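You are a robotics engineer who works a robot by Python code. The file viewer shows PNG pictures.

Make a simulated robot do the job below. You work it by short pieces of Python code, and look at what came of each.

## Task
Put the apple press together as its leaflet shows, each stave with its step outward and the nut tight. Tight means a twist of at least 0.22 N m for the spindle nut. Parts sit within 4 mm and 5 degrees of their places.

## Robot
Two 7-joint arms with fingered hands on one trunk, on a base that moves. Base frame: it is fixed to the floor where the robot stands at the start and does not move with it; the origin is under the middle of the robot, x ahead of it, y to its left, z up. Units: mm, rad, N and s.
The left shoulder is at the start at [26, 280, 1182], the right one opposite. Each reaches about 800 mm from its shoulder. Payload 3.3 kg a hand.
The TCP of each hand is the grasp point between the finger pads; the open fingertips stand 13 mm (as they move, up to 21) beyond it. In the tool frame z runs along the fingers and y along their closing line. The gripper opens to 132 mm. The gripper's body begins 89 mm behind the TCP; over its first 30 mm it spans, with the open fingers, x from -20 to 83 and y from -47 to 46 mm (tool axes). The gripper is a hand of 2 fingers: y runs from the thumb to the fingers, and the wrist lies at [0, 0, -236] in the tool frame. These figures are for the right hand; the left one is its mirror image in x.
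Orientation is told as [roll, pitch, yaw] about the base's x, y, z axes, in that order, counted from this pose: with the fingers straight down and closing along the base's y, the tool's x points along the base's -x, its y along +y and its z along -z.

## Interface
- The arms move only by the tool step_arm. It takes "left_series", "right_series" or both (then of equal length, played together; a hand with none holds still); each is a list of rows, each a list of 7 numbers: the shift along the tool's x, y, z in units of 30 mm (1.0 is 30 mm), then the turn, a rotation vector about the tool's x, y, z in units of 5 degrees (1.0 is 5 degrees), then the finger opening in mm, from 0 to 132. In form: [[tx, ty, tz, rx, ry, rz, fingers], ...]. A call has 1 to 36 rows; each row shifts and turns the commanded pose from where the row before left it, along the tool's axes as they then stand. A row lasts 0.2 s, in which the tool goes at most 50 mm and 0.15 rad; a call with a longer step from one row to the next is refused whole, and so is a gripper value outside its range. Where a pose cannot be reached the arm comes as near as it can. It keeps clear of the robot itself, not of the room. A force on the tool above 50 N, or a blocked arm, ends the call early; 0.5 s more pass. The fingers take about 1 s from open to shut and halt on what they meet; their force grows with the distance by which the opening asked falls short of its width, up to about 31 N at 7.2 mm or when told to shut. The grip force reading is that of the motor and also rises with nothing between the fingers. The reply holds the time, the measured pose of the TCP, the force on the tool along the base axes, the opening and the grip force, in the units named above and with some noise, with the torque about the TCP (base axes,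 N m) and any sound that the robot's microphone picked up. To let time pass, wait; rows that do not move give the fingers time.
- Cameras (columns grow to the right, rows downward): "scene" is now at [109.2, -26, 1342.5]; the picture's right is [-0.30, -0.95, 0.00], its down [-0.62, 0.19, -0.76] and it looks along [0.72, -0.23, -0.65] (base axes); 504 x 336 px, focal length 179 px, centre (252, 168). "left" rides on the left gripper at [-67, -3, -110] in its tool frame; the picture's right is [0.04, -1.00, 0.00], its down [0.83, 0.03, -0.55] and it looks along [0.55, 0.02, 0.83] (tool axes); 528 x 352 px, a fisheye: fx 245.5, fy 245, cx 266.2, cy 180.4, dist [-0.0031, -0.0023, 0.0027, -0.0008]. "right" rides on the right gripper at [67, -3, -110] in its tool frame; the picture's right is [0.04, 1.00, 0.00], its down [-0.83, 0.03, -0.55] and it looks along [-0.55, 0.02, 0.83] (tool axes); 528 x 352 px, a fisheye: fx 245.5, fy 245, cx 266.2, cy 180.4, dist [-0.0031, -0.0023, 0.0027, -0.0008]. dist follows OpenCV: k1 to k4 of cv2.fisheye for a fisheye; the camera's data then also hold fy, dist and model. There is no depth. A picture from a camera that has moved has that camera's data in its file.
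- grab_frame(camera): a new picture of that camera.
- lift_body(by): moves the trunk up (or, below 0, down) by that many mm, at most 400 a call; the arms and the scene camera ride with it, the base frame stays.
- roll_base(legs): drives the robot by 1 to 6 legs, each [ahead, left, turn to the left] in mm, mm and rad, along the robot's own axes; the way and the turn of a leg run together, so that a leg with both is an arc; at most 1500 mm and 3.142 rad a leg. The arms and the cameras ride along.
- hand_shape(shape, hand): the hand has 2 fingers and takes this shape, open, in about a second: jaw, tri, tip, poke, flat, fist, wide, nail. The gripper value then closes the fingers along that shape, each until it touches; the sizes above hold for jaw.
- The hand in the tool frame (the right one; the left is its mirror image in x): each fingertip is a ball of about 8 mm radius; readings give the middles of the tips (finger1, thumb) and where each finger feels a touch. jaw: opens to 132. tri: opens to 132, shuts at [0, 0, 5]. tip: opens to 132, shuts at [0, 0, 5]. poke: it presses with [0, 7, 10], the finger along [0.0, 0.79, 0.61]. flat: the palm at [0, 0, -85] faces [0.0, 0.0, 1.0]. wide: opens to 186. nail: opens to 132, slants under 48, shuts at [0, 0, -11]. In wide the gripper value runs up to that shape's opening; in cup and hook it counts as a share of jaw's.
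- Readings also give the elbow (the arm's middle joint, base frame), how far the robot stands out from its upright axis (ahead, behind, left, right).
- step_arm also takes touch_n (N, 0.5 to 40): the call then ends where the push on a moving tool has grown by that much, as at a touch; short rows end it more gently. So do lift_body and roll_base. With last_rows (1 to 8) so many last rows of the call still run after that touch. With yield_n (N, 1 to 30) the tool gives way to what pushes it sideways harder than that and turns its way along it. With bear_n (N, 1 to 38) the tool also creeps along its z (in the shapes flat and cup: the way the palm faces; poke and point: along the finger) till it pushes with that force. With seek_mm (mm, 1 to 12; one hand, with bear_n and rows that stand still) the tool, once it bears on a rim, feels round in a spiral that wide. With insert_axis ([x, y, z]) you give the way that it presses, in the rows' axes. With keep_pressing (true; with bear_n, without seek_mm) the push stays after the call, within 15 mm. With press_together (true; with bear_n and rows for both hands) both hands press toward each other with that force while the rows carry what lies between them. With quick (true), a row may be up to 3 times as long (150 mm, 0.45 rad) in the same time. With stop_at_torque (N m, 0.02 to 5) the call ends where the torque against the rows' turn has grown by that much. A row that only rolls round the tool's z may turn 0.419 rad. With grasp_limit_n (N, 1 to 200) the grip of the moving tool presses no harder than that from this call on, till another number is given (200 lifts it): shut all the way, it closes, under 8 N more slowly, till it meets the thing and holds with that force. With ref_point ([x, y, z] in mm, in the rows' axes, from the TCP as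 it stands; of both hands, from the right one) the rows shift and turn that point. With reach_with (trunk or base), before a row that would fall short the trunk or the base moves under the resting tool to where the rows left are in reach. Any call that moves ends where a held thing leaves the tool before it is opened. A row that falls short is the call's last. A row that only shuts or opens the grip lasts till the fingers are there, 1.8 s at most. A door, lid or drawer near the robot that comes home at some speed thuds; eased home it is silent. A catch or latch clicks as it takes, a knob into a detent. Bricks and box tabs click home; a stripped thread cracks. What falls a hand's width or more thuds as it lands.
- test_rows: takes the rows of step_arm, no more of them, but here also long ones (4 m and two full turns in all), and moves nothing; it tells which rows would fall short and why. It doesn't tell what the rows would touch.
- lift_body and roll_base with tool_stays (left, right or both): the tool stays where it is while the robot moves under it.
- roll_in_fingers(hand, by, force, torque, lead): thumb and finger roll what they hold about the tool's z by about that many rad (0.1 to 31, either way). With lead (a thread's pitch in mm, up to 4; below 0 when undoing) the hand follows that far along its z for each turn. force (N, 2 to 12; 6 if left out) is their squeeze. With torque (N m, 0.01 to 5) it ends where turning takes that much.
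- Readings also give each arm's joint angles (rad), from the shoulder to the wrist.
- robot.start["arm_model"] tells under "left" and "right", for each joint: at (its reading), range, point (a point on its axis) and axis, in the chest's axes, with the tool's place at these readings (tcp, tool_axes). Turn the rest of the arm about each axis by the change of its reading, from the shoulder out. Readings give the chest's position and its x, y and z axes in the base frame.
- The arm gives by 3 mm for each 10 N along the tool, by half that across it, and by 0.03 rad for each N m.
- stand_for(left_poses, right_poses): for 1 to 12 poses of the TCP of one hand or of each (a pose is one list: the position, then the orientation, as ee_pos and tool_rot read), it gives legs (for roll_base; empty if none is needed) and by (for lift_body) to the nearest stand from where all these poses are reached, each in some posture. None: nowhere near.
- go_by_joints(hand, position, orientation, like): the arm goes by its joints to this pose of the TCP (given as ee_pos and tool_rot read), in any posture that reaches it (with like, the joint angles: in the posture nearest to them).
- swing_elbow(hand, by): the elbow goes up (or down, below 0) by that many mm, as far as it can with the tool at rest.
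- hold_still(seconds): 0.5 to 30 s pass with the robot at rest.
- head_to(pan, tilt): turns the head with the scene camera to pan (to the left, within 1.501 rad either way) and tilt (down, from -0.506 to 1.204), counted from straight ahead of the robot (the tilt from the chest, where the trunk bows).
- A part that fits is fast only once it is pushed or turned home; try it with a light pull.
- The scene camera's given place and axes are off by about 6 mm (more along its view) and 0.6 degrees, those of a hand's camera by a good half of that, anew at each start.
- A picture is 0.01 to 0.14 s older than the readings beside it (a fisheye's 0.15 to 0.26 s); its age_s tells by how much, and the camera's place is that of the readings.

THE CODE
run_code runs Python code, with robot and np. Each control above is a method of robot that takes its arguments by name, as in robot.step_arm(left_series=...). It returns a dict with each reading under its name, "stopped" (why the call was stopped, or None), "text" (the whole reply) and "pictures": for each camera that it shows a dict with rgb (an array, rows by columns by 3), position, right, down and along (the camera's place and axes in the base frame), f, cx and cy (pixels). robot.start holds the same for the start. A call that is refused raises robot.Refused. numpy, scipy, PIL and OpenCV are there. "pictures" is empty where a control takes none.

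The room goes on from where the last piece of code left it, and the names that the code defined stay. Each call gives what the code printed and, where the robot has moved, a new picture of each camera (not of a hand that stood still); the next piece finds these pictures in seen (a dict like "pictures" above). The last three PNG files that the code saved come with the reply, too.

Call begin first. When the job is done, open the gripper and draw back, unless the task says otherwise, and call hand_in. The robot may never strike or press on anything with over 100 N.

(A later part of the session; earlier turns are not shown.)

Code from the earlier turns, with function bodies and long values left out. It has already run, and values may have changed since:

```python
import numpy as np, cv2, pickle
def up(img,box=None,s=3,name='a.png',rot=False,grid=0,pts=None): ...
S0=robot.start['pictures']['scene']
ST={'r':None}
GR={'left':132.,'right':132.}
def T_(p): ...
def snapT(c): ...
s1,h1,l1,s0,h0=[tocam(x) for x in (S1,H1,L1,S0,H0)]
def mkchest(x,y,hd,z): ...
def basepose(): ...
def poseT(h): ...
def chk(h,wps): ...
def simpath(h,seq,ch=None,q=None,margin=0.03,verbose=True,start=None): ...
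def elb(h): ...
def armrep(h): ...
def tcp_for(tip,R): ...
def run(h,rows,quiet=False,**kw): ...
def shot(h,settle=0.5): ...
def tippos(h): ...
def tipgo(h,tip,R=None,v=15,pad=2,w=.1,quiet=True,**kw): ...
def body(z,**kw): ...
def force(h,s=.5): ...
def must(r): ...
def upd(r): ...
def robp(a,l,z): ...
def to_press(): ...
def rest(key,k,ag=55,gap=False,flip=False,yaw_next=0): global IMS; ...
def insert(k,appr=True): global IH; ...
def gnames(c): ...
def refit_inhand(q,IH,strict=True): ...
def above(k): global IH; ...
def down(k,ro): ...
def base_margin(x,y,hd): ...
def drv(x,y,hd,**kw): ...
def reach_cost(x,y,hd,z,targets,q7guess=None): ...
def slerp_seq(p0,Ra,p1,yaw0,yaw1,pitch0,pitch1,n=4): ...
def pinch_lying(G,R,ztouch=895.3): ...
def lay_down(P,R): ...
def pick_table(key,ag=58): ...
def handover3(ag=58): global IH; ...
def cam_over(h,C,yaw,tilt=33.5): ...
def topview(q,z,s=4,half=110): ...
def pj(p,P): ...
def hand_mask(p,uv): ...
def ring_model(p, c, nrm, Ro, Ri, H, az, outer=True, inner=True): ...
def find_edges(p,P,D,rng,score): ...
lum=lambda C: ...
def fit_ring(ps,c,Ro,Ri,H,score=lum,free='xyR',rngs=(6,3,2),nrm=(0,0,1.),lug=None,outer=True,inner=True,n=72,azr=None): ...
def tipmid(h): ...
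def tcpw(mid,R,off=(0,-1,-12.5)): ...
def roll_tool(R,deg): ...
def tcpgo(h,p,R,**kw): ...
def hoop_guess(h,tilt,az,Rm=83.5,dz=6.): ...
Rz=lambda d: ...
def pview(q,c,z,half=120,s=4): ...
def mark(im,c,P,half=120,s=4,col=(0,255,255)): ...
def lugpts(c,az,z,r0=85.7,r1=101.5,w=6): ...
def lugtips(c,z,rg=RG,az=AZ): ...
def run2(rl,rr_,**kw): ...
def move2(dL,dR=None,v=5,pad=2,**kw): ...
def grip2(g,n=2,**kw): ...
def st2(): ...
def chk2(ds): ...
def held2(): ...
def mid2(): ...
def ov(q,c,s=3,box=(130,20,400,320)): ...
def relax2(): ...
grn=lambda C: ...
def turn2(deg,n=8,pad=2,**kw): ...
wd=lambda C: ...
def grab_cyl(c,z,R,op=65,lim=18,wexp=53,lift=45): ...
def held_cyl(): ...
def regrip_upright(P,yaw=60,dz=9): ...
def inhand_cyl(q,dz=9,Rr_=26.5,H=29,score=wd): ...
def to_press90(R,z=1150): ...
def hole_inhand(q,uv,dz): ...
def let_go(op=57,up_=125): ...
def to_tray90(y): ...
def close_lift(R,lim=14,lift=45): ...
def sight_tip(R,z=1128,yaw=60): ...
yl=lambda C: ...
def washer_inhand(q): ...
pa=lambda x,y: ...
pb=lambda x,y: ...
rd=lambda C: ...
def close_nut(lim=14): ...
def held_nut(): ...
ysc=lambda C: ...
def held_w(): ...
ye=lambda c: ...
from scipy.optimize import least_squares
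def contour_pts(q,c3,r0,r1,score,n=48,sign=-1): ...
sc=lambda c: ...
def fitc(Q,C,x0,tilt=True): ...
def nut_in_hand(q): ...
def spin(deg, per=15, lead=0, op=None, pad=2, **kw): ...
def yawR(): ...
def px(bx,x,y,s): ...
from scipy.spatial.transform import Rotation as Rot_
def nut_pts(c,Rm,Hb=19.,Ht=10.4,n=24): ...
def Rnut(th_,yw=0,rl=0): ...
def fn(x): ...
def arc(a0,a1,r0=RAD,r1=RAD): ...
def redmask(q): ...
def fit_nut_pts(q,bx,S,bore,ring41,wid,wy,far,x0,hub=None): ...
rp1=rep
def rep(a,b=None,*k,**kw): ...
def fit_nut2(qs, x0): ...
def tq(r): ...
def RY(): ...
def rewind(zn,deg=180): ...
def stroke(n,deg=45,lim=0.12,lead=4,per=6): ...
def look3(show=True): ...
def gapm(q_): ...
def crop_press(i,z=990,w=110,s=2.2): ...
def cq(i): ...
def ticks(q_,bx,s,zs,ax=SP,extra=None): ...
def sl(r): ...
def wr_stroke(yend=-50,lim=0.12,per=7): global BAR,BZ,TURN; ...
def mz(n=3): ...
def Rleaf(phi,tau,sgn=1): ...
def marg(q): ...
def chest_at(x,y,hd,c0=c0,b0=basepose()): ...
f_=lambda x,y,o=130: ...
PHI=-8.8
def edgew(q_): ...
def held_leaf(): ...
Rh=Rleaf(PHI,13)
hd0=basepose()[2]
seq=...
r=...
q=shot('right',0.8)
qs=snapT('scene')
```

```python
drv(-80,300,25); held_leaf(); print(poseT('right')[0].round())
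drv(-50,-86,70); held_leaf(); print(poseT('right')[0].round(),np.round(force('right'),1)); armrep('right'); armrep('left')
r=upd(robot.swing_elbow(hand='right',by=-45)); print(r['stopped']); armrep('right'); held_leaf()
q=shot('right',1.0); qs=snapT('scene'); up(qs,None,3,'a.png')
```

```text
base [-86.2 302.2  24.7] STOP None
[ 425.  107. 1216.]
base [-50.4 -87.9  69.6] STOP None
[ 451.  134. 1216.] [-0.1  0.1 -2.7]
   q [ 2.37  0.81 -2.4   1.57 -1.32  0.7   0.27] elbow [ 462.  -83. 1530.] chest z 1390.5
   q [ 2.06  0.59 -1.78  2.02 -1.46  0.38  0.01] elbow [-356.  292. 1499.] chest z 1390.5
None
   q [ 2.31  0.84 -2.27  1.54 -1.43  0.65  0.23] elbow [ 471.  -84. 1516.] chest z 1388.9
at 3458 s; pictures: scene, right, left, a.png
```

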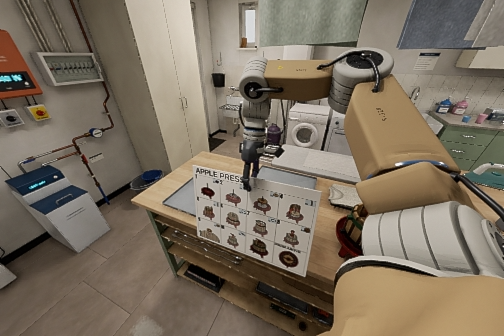

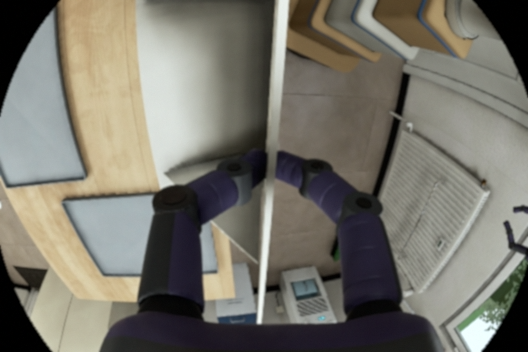

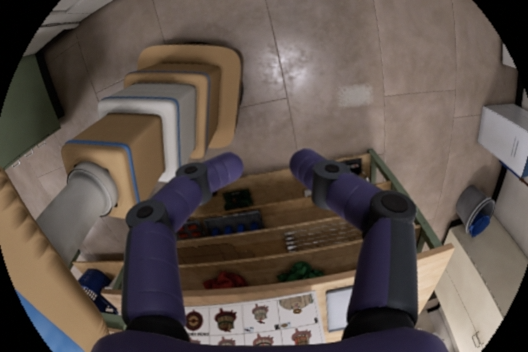

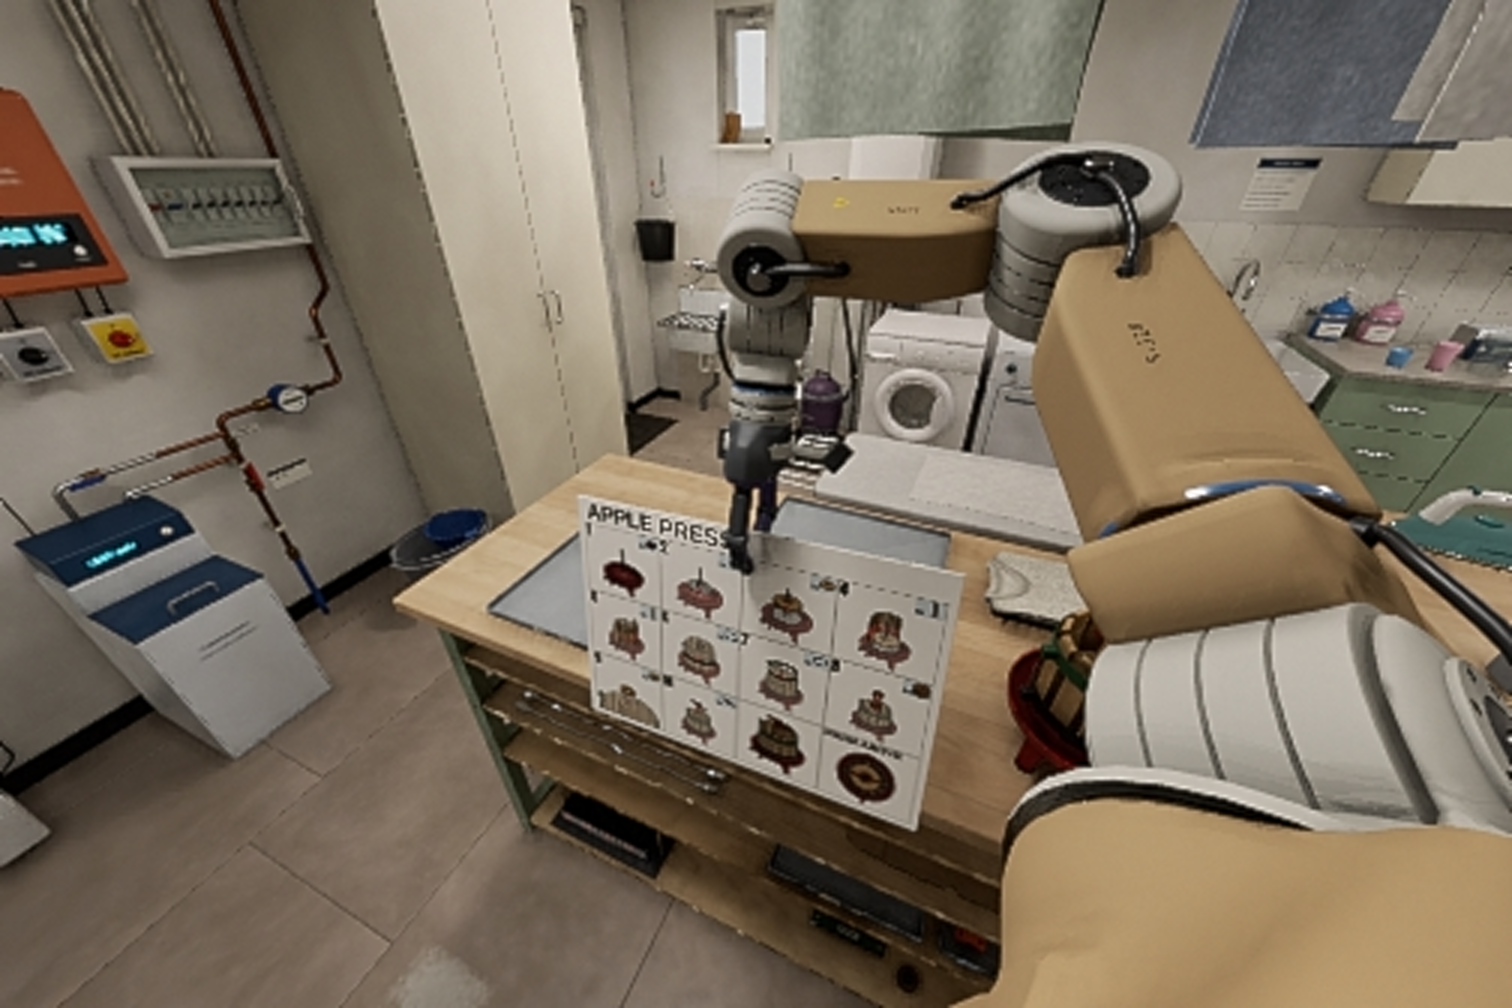

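```python
def leaf_corners(x,W=423,L=305):
    # x: top-edge middle (3), face azimuth, lean, roll in its plane
    Rl=Rleaf(x[3],x[4]); d=Rl[:,2]; e=np.cross(Rl[:,1],d); Rr=Rot_.from_rotvec(Rl[:,1]*np.radians(x[5])).as_matrix(); d=Rr@d; e=Rr@e
    return np.array([x[:3]-e*W/2,x[:3]+e*W/2,x[:3]+e*W/2+d*L,x[:3]-e*W/2+d*L])
def fit_leaf(obs,x0,W=423,L=305):
    fn=lambda x:np.concatenate([(pj(q_,leaf_corners(x,W,L))-np.array(uv))[np.isfinite(np.array(uv)[:,0])].ravel() for q_,uv in obs])
    s=least_squares(fn,x0); return s.x,np.round(s.fun,1)
uv=[px((0,0),*c,3) for c in ((578,495),(963,573),(918,830),(592,707))]
xl,f=fit_leaf([(qs,uv)],np.r_[457,134,1245,180,11,0]); print(np.round(xl,1),f); print(leaf_corners(xl).round(),tippos('right')[0].round())
up(s0,(100,85,290,215),8,'a.png',pts=pj(s0,leaf_corners(np.r_[650,114.5,1152,180,30,0])))
print(s0['position'],S0['position'])
```

```text
[ 451.7  156.6 1258.6  179.7   11.7    2.9] [-0.3 -0.2  0.4 -0.2 -0.8  0.   0.7  0.5]
[[ 451.  368. 1248.]
 [ 453.  -55. 1269.]
 [ 391.  -70.  971.]
 [ 389.  353.  950.]] [ 451.  133. 1211.]
[ 112.25    1.04 1342.5 ] [ 109.2  -26.  1342.5]
at 3458 s; pictures: a.png
```

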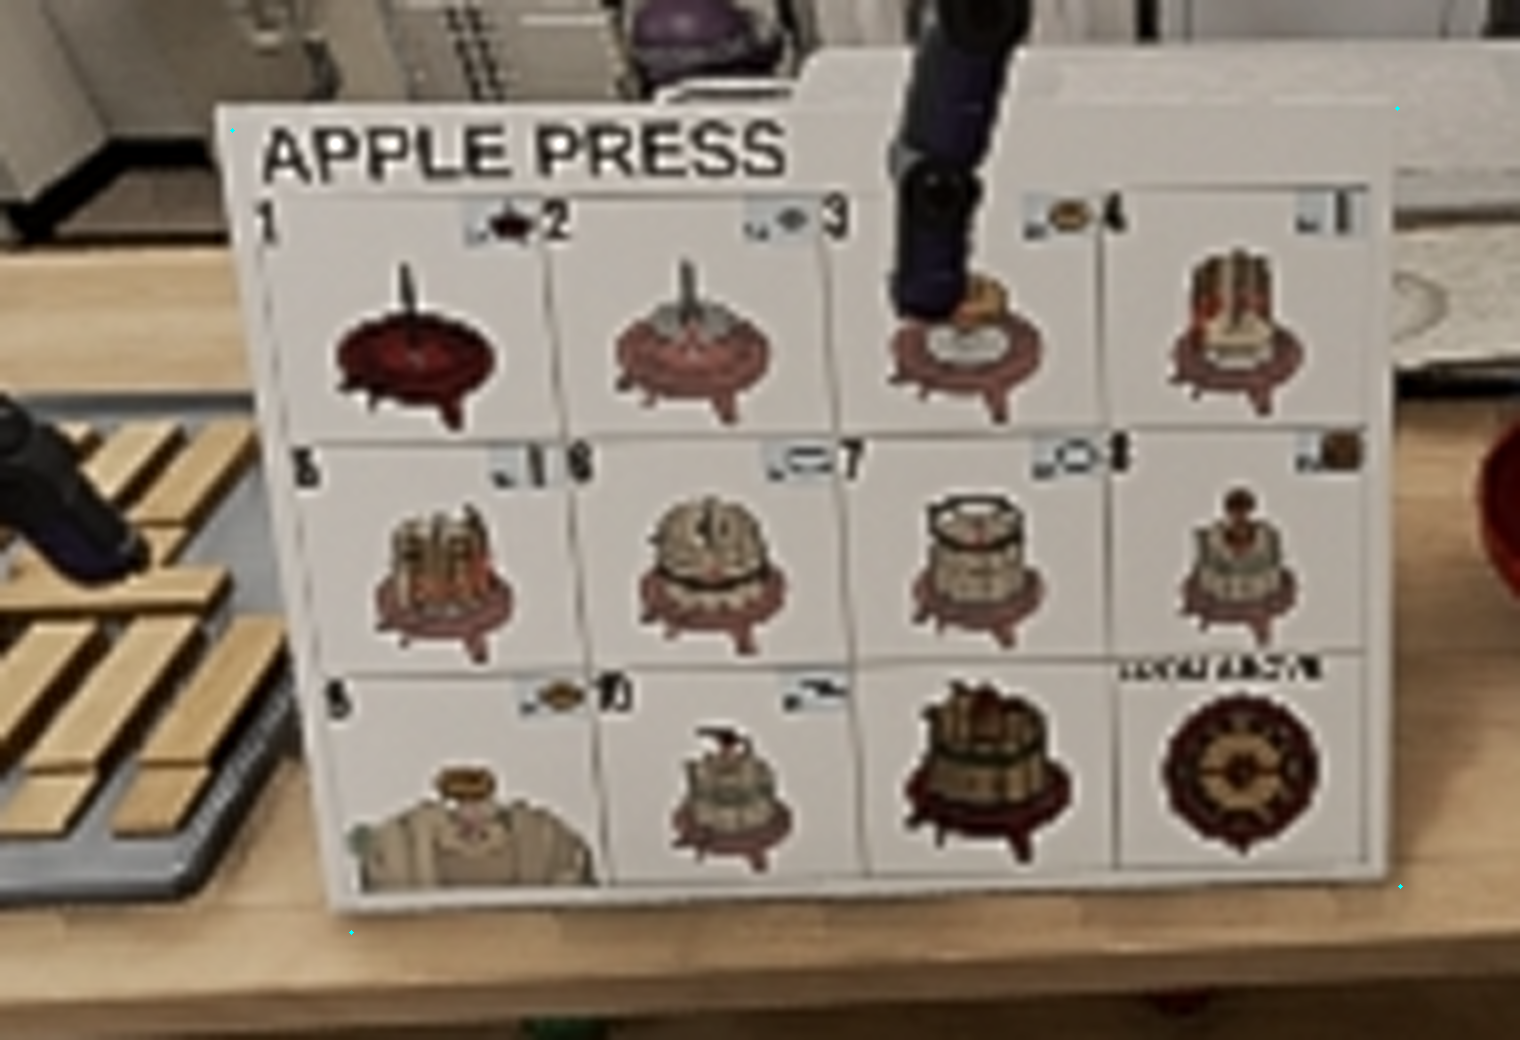

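```python
Rh=Rleaf(180,12)
ch=mkchest(130,-88,69.6,1365)
simpath('right',[(np.array([566,114,1195.]),Rh),(np.array([566,114,1152.]),Rh),(tcp_for([645,114,1122],Rleaf(180,29)),Rleaf(180,29)),(tcp_for(np.array([645,114,1122])-70*Rleaf(180,25)[:,2],Rleaf(180,25)),Rleaf(180,25))],ch=ch)
body(1365); held_leaf()
r=must(tcpgo('right',np.array([386,114,1198.]),Rh,v=10,w=.05)); held_leaf(); armrep('right')
if elb('right')[2]>1505: r=upd(robot.swing_elbow(hand='right',by=-30)); armrep('right')
assert elb('right')[2]<1520
drv(130,-88,69.6,touch_n=4); held_leaf(); print(tippos('right')[0].round(),np.round(force('right'),1)); armrep('right')
q=shot('right',1.0); qs=snapT('scene'); up(qs,None,3,'a.png')
```

```text
[ 566.  114. 1195.] err 0.0 [ 2.32  0.91 -2.13  1.86 -1.39  0.62  0.54] elb [ 657.  -97. 1489.]
[ 566.  114. 1152.] err 0.0 [ 2.22  0.94 -2.16  1.9  -1.3   0.51  0.57] elb [ 665.  -93. 1469.]
[ 647.  114. 1126.] err 0.2 [ 2.05  0.87 -2.41  1.2  -1.32  0.95 -0.13] elb [ 663.  -61. 1441.]
[ 677.  114. 1190.] err 9.2 [ 2.24  0.8  -2.54  1.14 -1.44  1.   -0.23] elb [ 650.  -63. 1480.]
chest [ -46.61  -84.19 1367.1 ] STOP None
   q [ 2.37  0.89 -2.19  1.88 -1.35  0.64  0.56] elbow [ 472. -101. 1499.] chest z 1365.8
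base [128.5 -90.7  69.6] STOP None
[ 563.  115. 1192.] [ 0.1  0.1 -2.4]
   q [ 2.37  0.9  -2.19  1.88 -1.35  0.64  0.56] elbow [ 652.  -99. 1498.] chest z 1365.5
at 3467 s; pictures: scene, right, left, a.png
```

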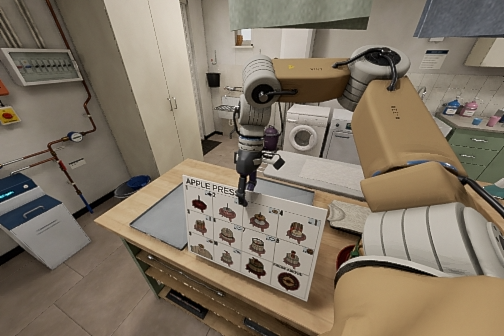

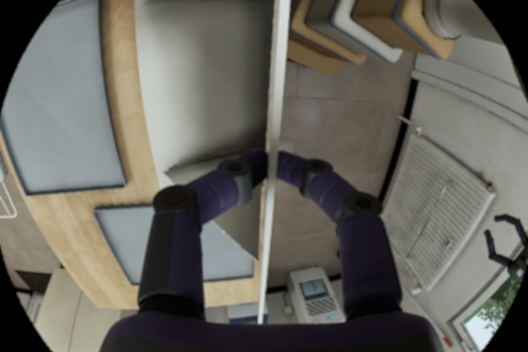

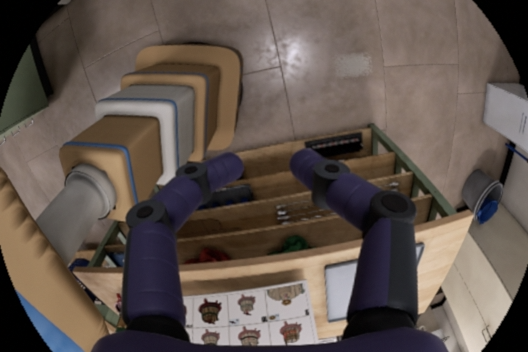

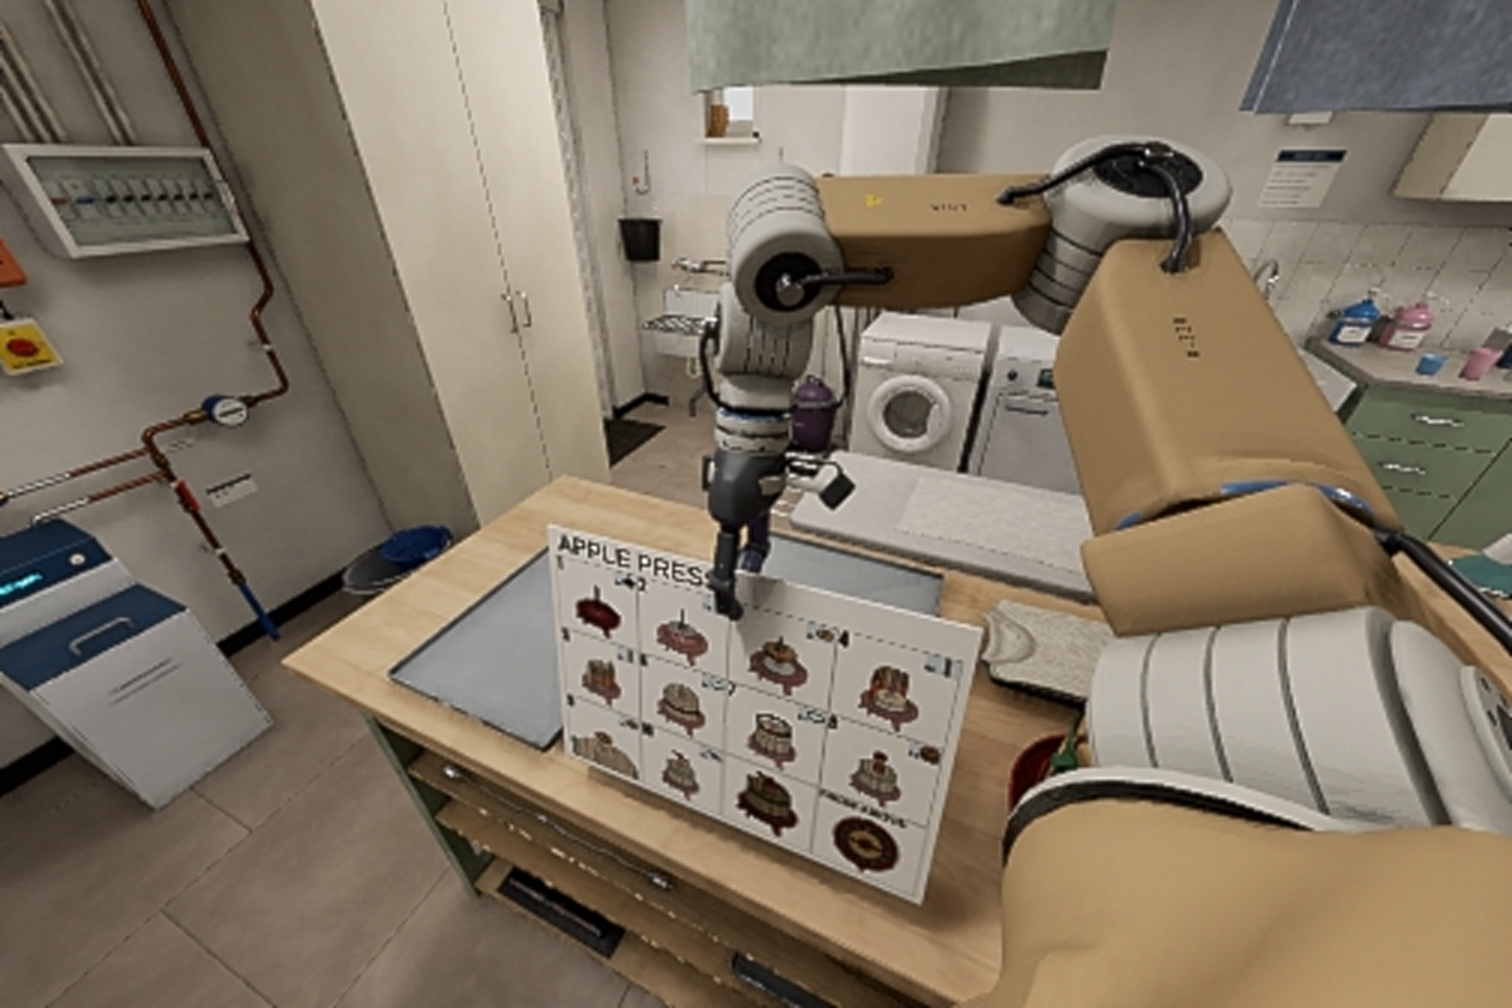

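```python
r=tipgo('right',np.array([566,114,1138.]),Rh,v=3,touch_n=1.5); rp1(r); print(tippos('right')[0].round(1))
q=shot('right',0.6); qs=snapT('scene'); ql=shot('left',0.3)
up(qs,(110,155,360,336),6,'a.png'); up(ql,(130,240,400,352),5,'b.png')
```

```text
right t 3471.5 pos [ 566.5  114.  1143.5] F [ 0.2  0.6 -0.5] M [0.03 0.04 0.01] w 0.0 gf 25.2 STOP: stopped in row 20 (right hand): the force on the tool changed by as much as was asked; the commanded pose now lies on the row's line, as far along as the tool got
stopped in row 20 (right hand): the force on the tool changed by as much as was asked; the commanded pose now lies on the row's line, as far along as the tool got w 0.0 gf 25.2 tips [[-1.2, 5.0, 4.0], [0.6, -6.5, 4.6]] touch [[0.7, 1.1, 3.2], [-0.5, -1.9, 4.2]] F [ 0.3 -0.7 -1. ] [ 566.5  114.  1143.5]
[ 565.6  114.  1139. ]
at 3473 s; pictures: scene, right, a.png, b.png
```

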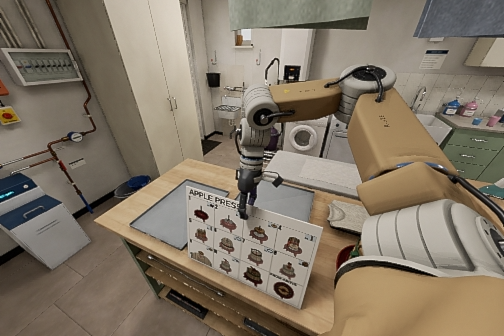

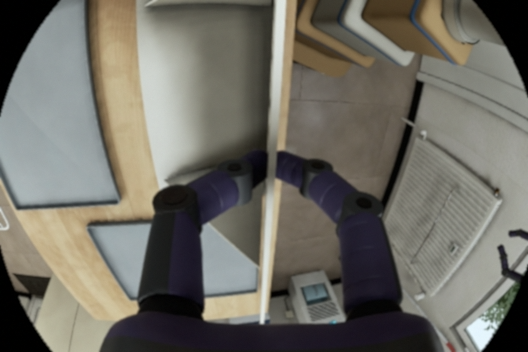

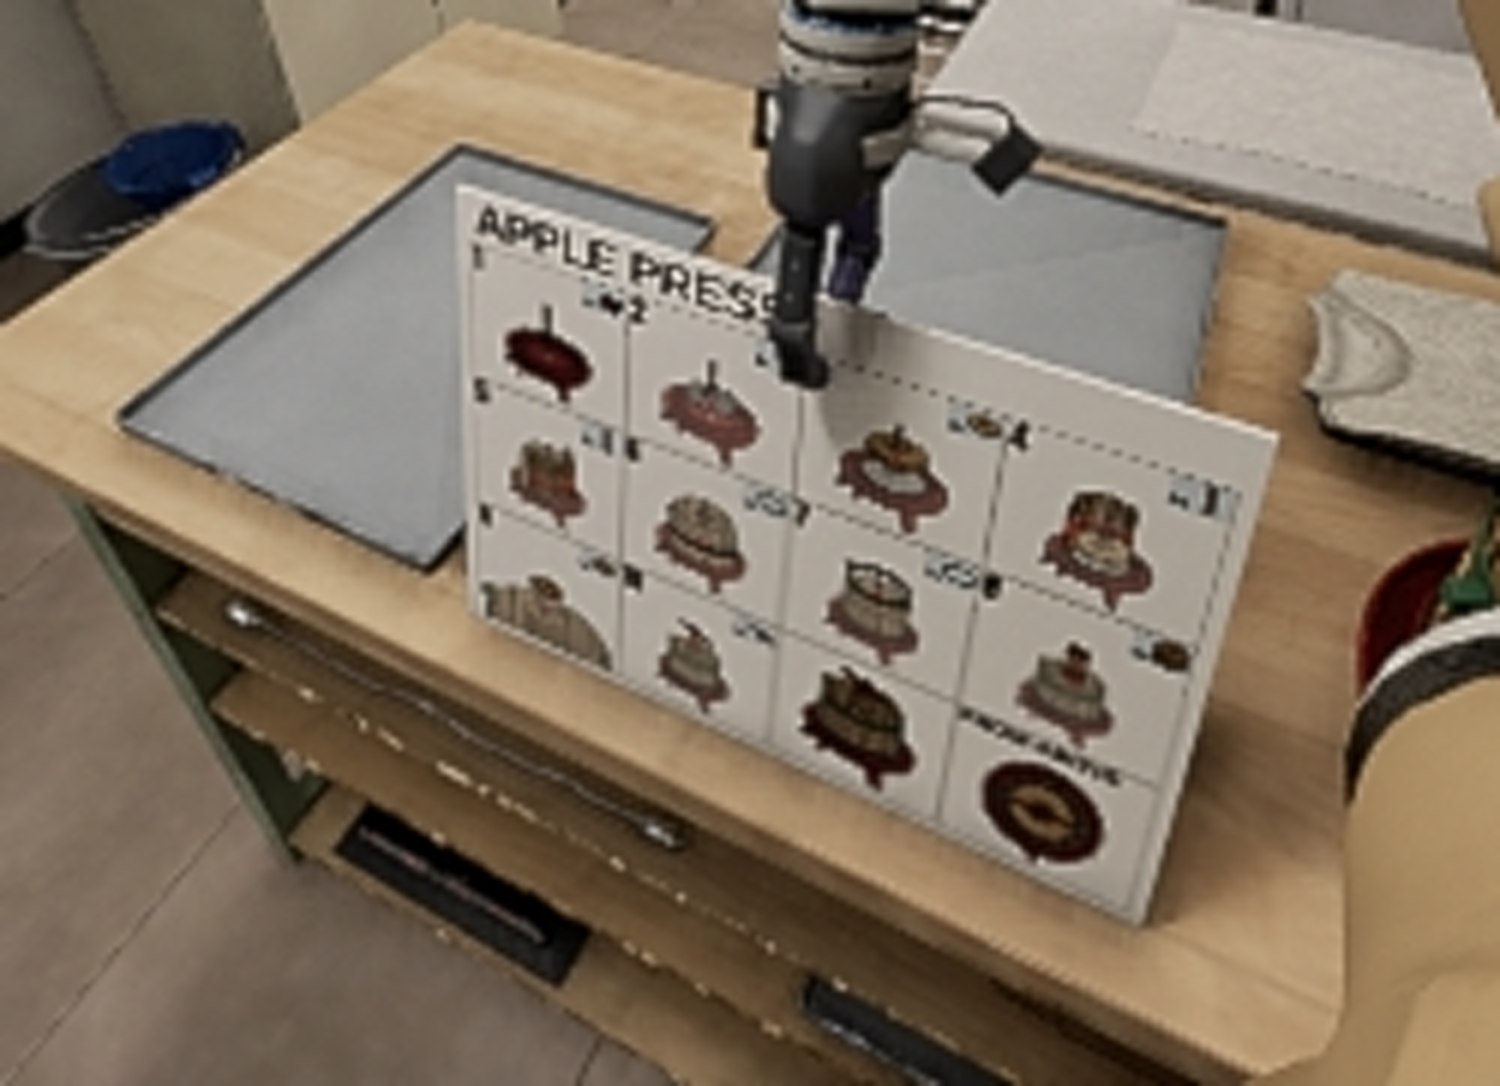

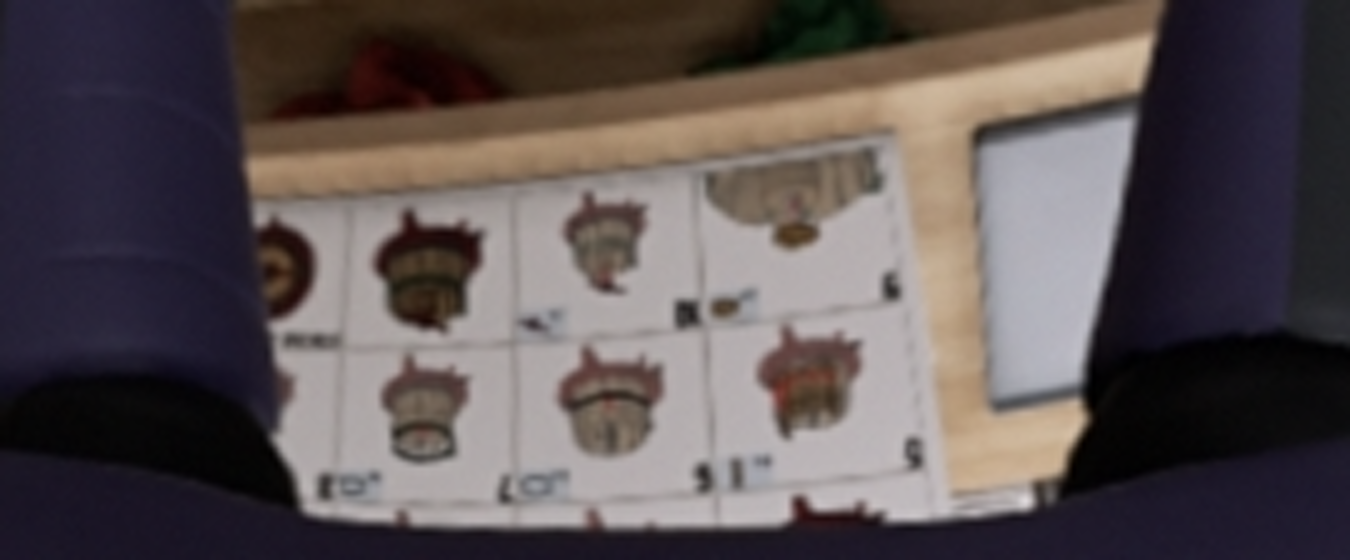

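```python
for a_ in (17,22,26,29.5):
    P_=np.array([511+264.5*np.sin(np.radians(a_)),114,880+264.5*np.cos(np.radians(a_))])
    r=tipgo('right',P_,Rleaf(180,a_-1),v=4,w=.02,touch_n=6); print(a_,tippos('right')[0].round(1),np.round(force('right'),1),T_(r['right_moment']).round(2),r['stopped'],r.get('right_touch')); armrep('right')
    if r['stopped']: break
q=shot('right',0.6); qs=snapT('scene')
up(qs,(110,155,360,336),6,'a.png')
```

```text
17 [ 587.9  114.3 1133. ] [ 0.1  0.1 -1. ] [0.01 0.03 0.04] None [[-1.1, 1.5, 4.9], [-0.7, -2.0, 3.5]]
   q [ 2.21  0.97 -2.24  1.78 -1.26  0.57  0.42] elbow [ 670.  -99. 1459.] chest z 1365.5
22 [ 610.2  114.1 1125.4] [-0.1  0.3 -1.5] [ 0.02 -0.    0.05] None [[-0.2, 1.0, 5.0], [-0.6, -2.5, 4.2]]
   q [ 2.17  0.98 -2.29  1.61 -1.26  0.66  0.24] elbow [ 670. -100. 1450.] chest z 1365.5
26 [ 626.8  113.8 1117.7] [ 0.2 -0.6 -0.9] [0.01 0.03 0.01] None [[-0.7, 1.6, 4.4], [0.7, -0.9, 4.0]]
   q [ 2.12  0.94 -2.34  1.44 -1.26  0.79  0.08] elbow [ 671.  -82. 1445.] chest z 1365.5
29.5 [ 641.1  114.4 1110.9] [-1.6  0.   0.8] [0.03 0.04 0.01] None [[-0.1, 2.0, 5.5], [-0.4, -1.4, 2.7]]
   q [ 2.06  0.9  -2.41  1.27 -1.25  0.91 -0.05] elbow [ 663.  -72. 1442.] chest z 1365.5
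at 3483 s; pictures: scene, right, a.png
```

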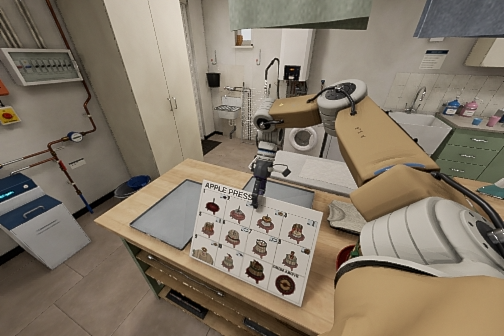

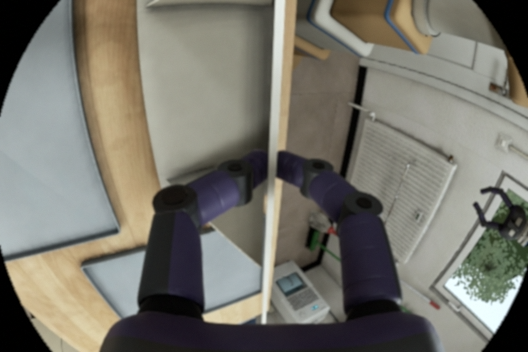

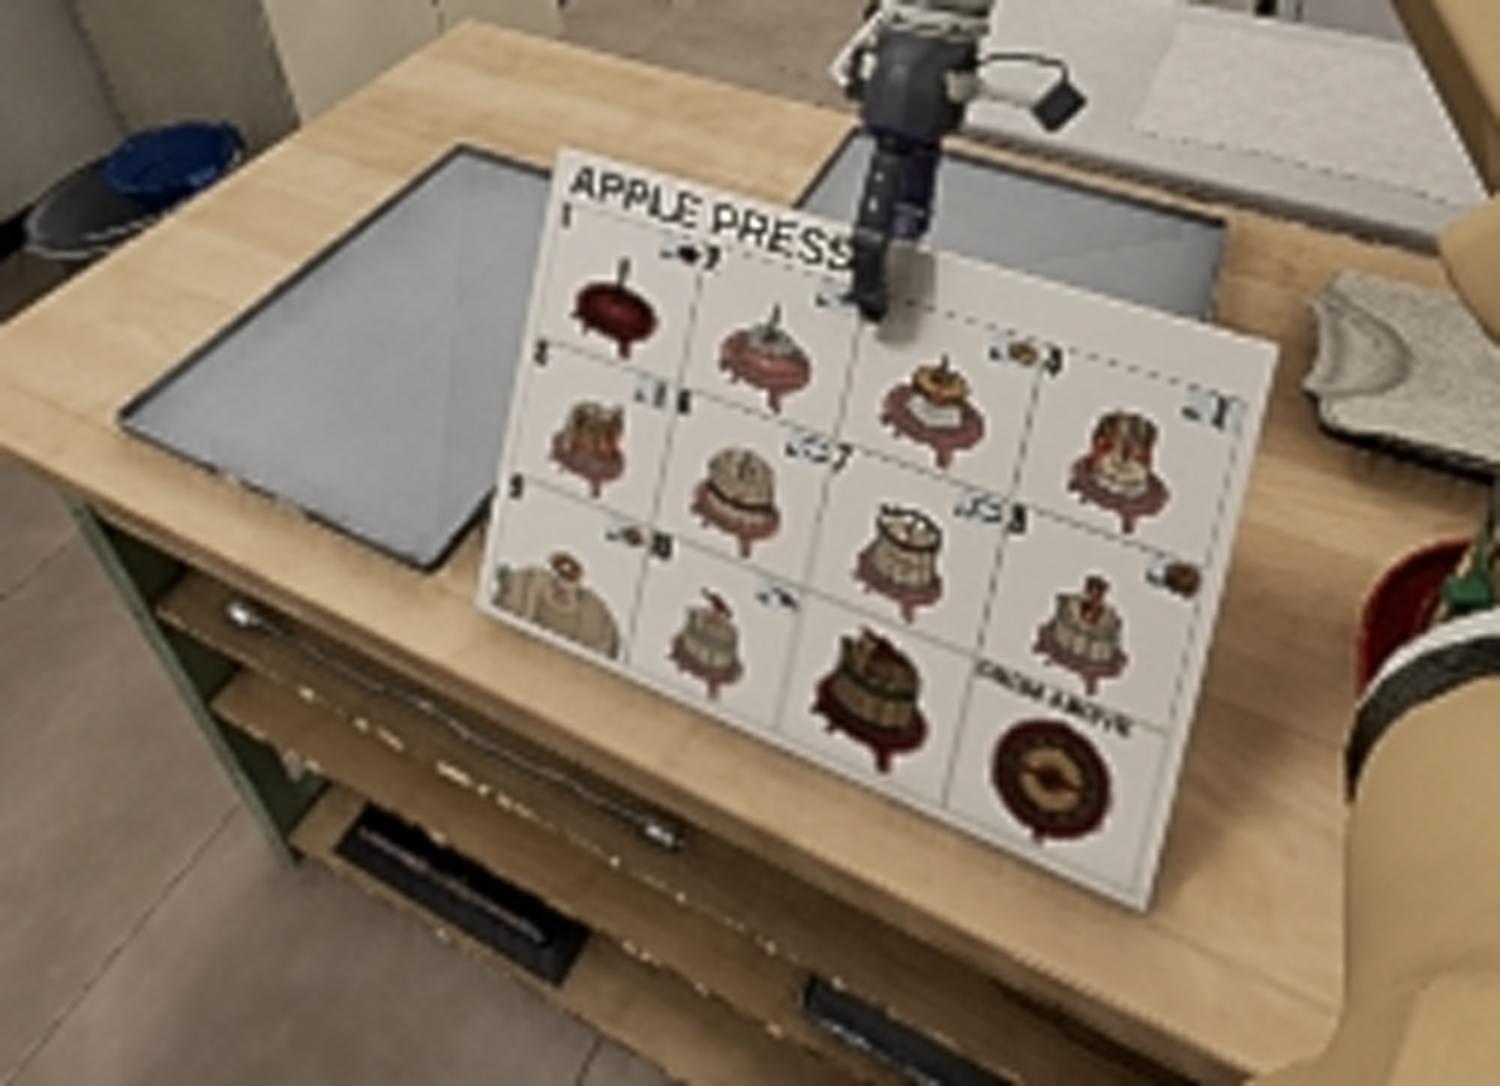

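```python
for g in (10,22,50):
    r=run('right',[[0,0,0,0,0,0,float(g)]]*4,quiet=True); print(g,r.get('right_touch'),r['stopped'])
GR['right']=50.
P_=tippos('right')[0]; Rk=Rleaf(180,29)
seq=[(tcp_for(P_-30*Rk[:,2],Rleaf(180,24)),Rleaf(180,24)),(tcp_for(P_-50*Rk[:,2]+[-6,0,8],Rleaf(180,15)),Rleaf(180,15)),(np.array([640,114,1190.]),Rleaf(180,8))]
simpath('right',seq); t=chk('right',seq); print(t)
assert 'every row' in t
for p_,R_w in seq: must(tcpgo('right',p_,R_w,v=6,w=.04,touch_n=3)); armrep('right')
q=shot('right',0.6); qs=snapT('scene'); up(qs,(110,155,360,336),6,'a.png')
```

```text
10 None None
22 None None
50 None None
[ 658.  115. 1141.] err 0.0 [ 2.14  0.86 -2.44  1.25 -1.31  0.89 -0.07] elb [ 661.  -68. 1458.]
[ 661.  115. 1167.] err 0.1 [ 2.27  0.88 -2.39  1.42 -1.38  0.71  0.05] elb [ 659.  -84. 1478.]
[ 640.  114. 1190.] err 0.2 [ 2.36  0.88 -2.31  1.63 -1.42  0.59  0.25] elb [ 655.  -96. 1494.]
every row is in reach
   q [ 2.15  0.87 -2.44  1.26 -1.33  0.89 -0.08] elbow [ 664.  -70. 1460.] chest z 1365.5
   q [ 2.28  0.89 -2.38  1.44 -1.38  0.7   0.06] elbow [ 659.  -89. 1481.] chest z 1365.5
   q [ 2.4   0.88 -2.35  1.66 -1.4   0.61  0.28] elbow [ 649. -101. 1498.] chest z 1364.0
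at 3493 s; pictures: scene, right, a.png
```

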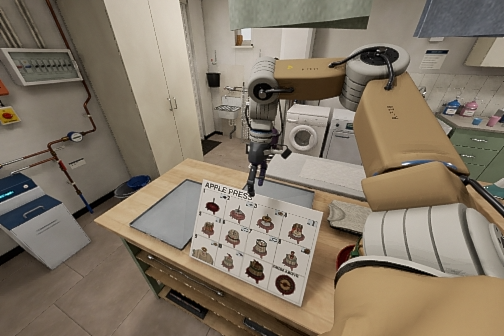

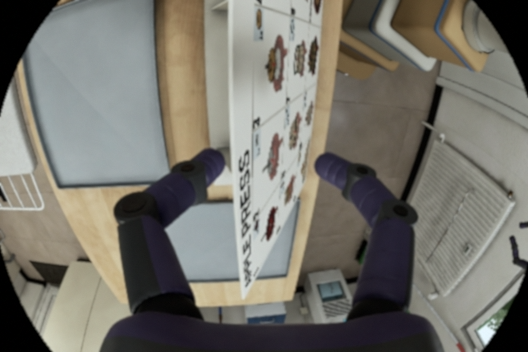

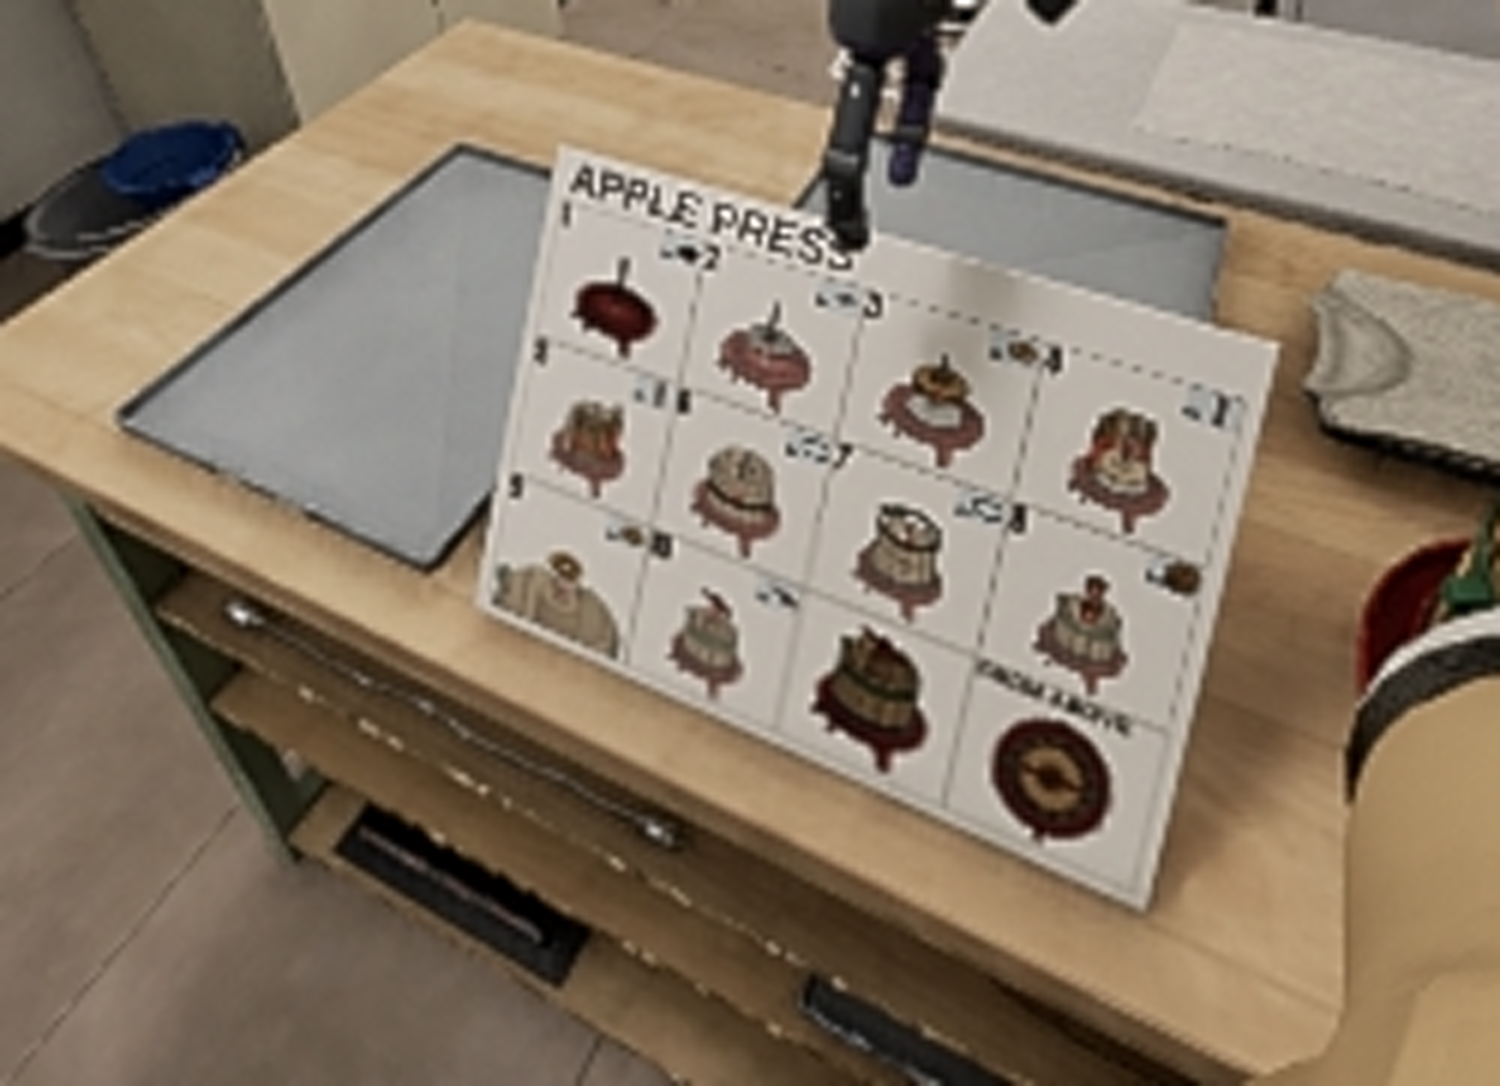

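```python
drv(-110,-90,69.6); print(tippos('right')[0].round())
drv(-110,-60,0); robot.head_to(pan=0.0,tilt=0.62)
r=robot.step_arm(left_series=[[0,0,0,0,0,0,100.]]*5,right_series=[[0,0,0,0,0,0,100.]]*5); upd(r); GR['left']=GR['right']=100.
print(tippos('right')[0].round(),tippos('left')[0].round(),r['left_width'],r['right_width'])
qf=snapT('scene'); up(qf,(100,60,420,273),5,'a.png'); up(s0,(20,60,420,273),4,'b.png')
```

```text
base [-106.8  -92.8   69.6] STOP None
[ 403.  114. 1184.]
base [-110.3  -51.2   -0.2] STOP None
[ 257. -463. 1185.] [ 241.  179. 1163.] 99.1 96.4
at 3503 s; pictures: scene, right, left, a.png, b.png
```

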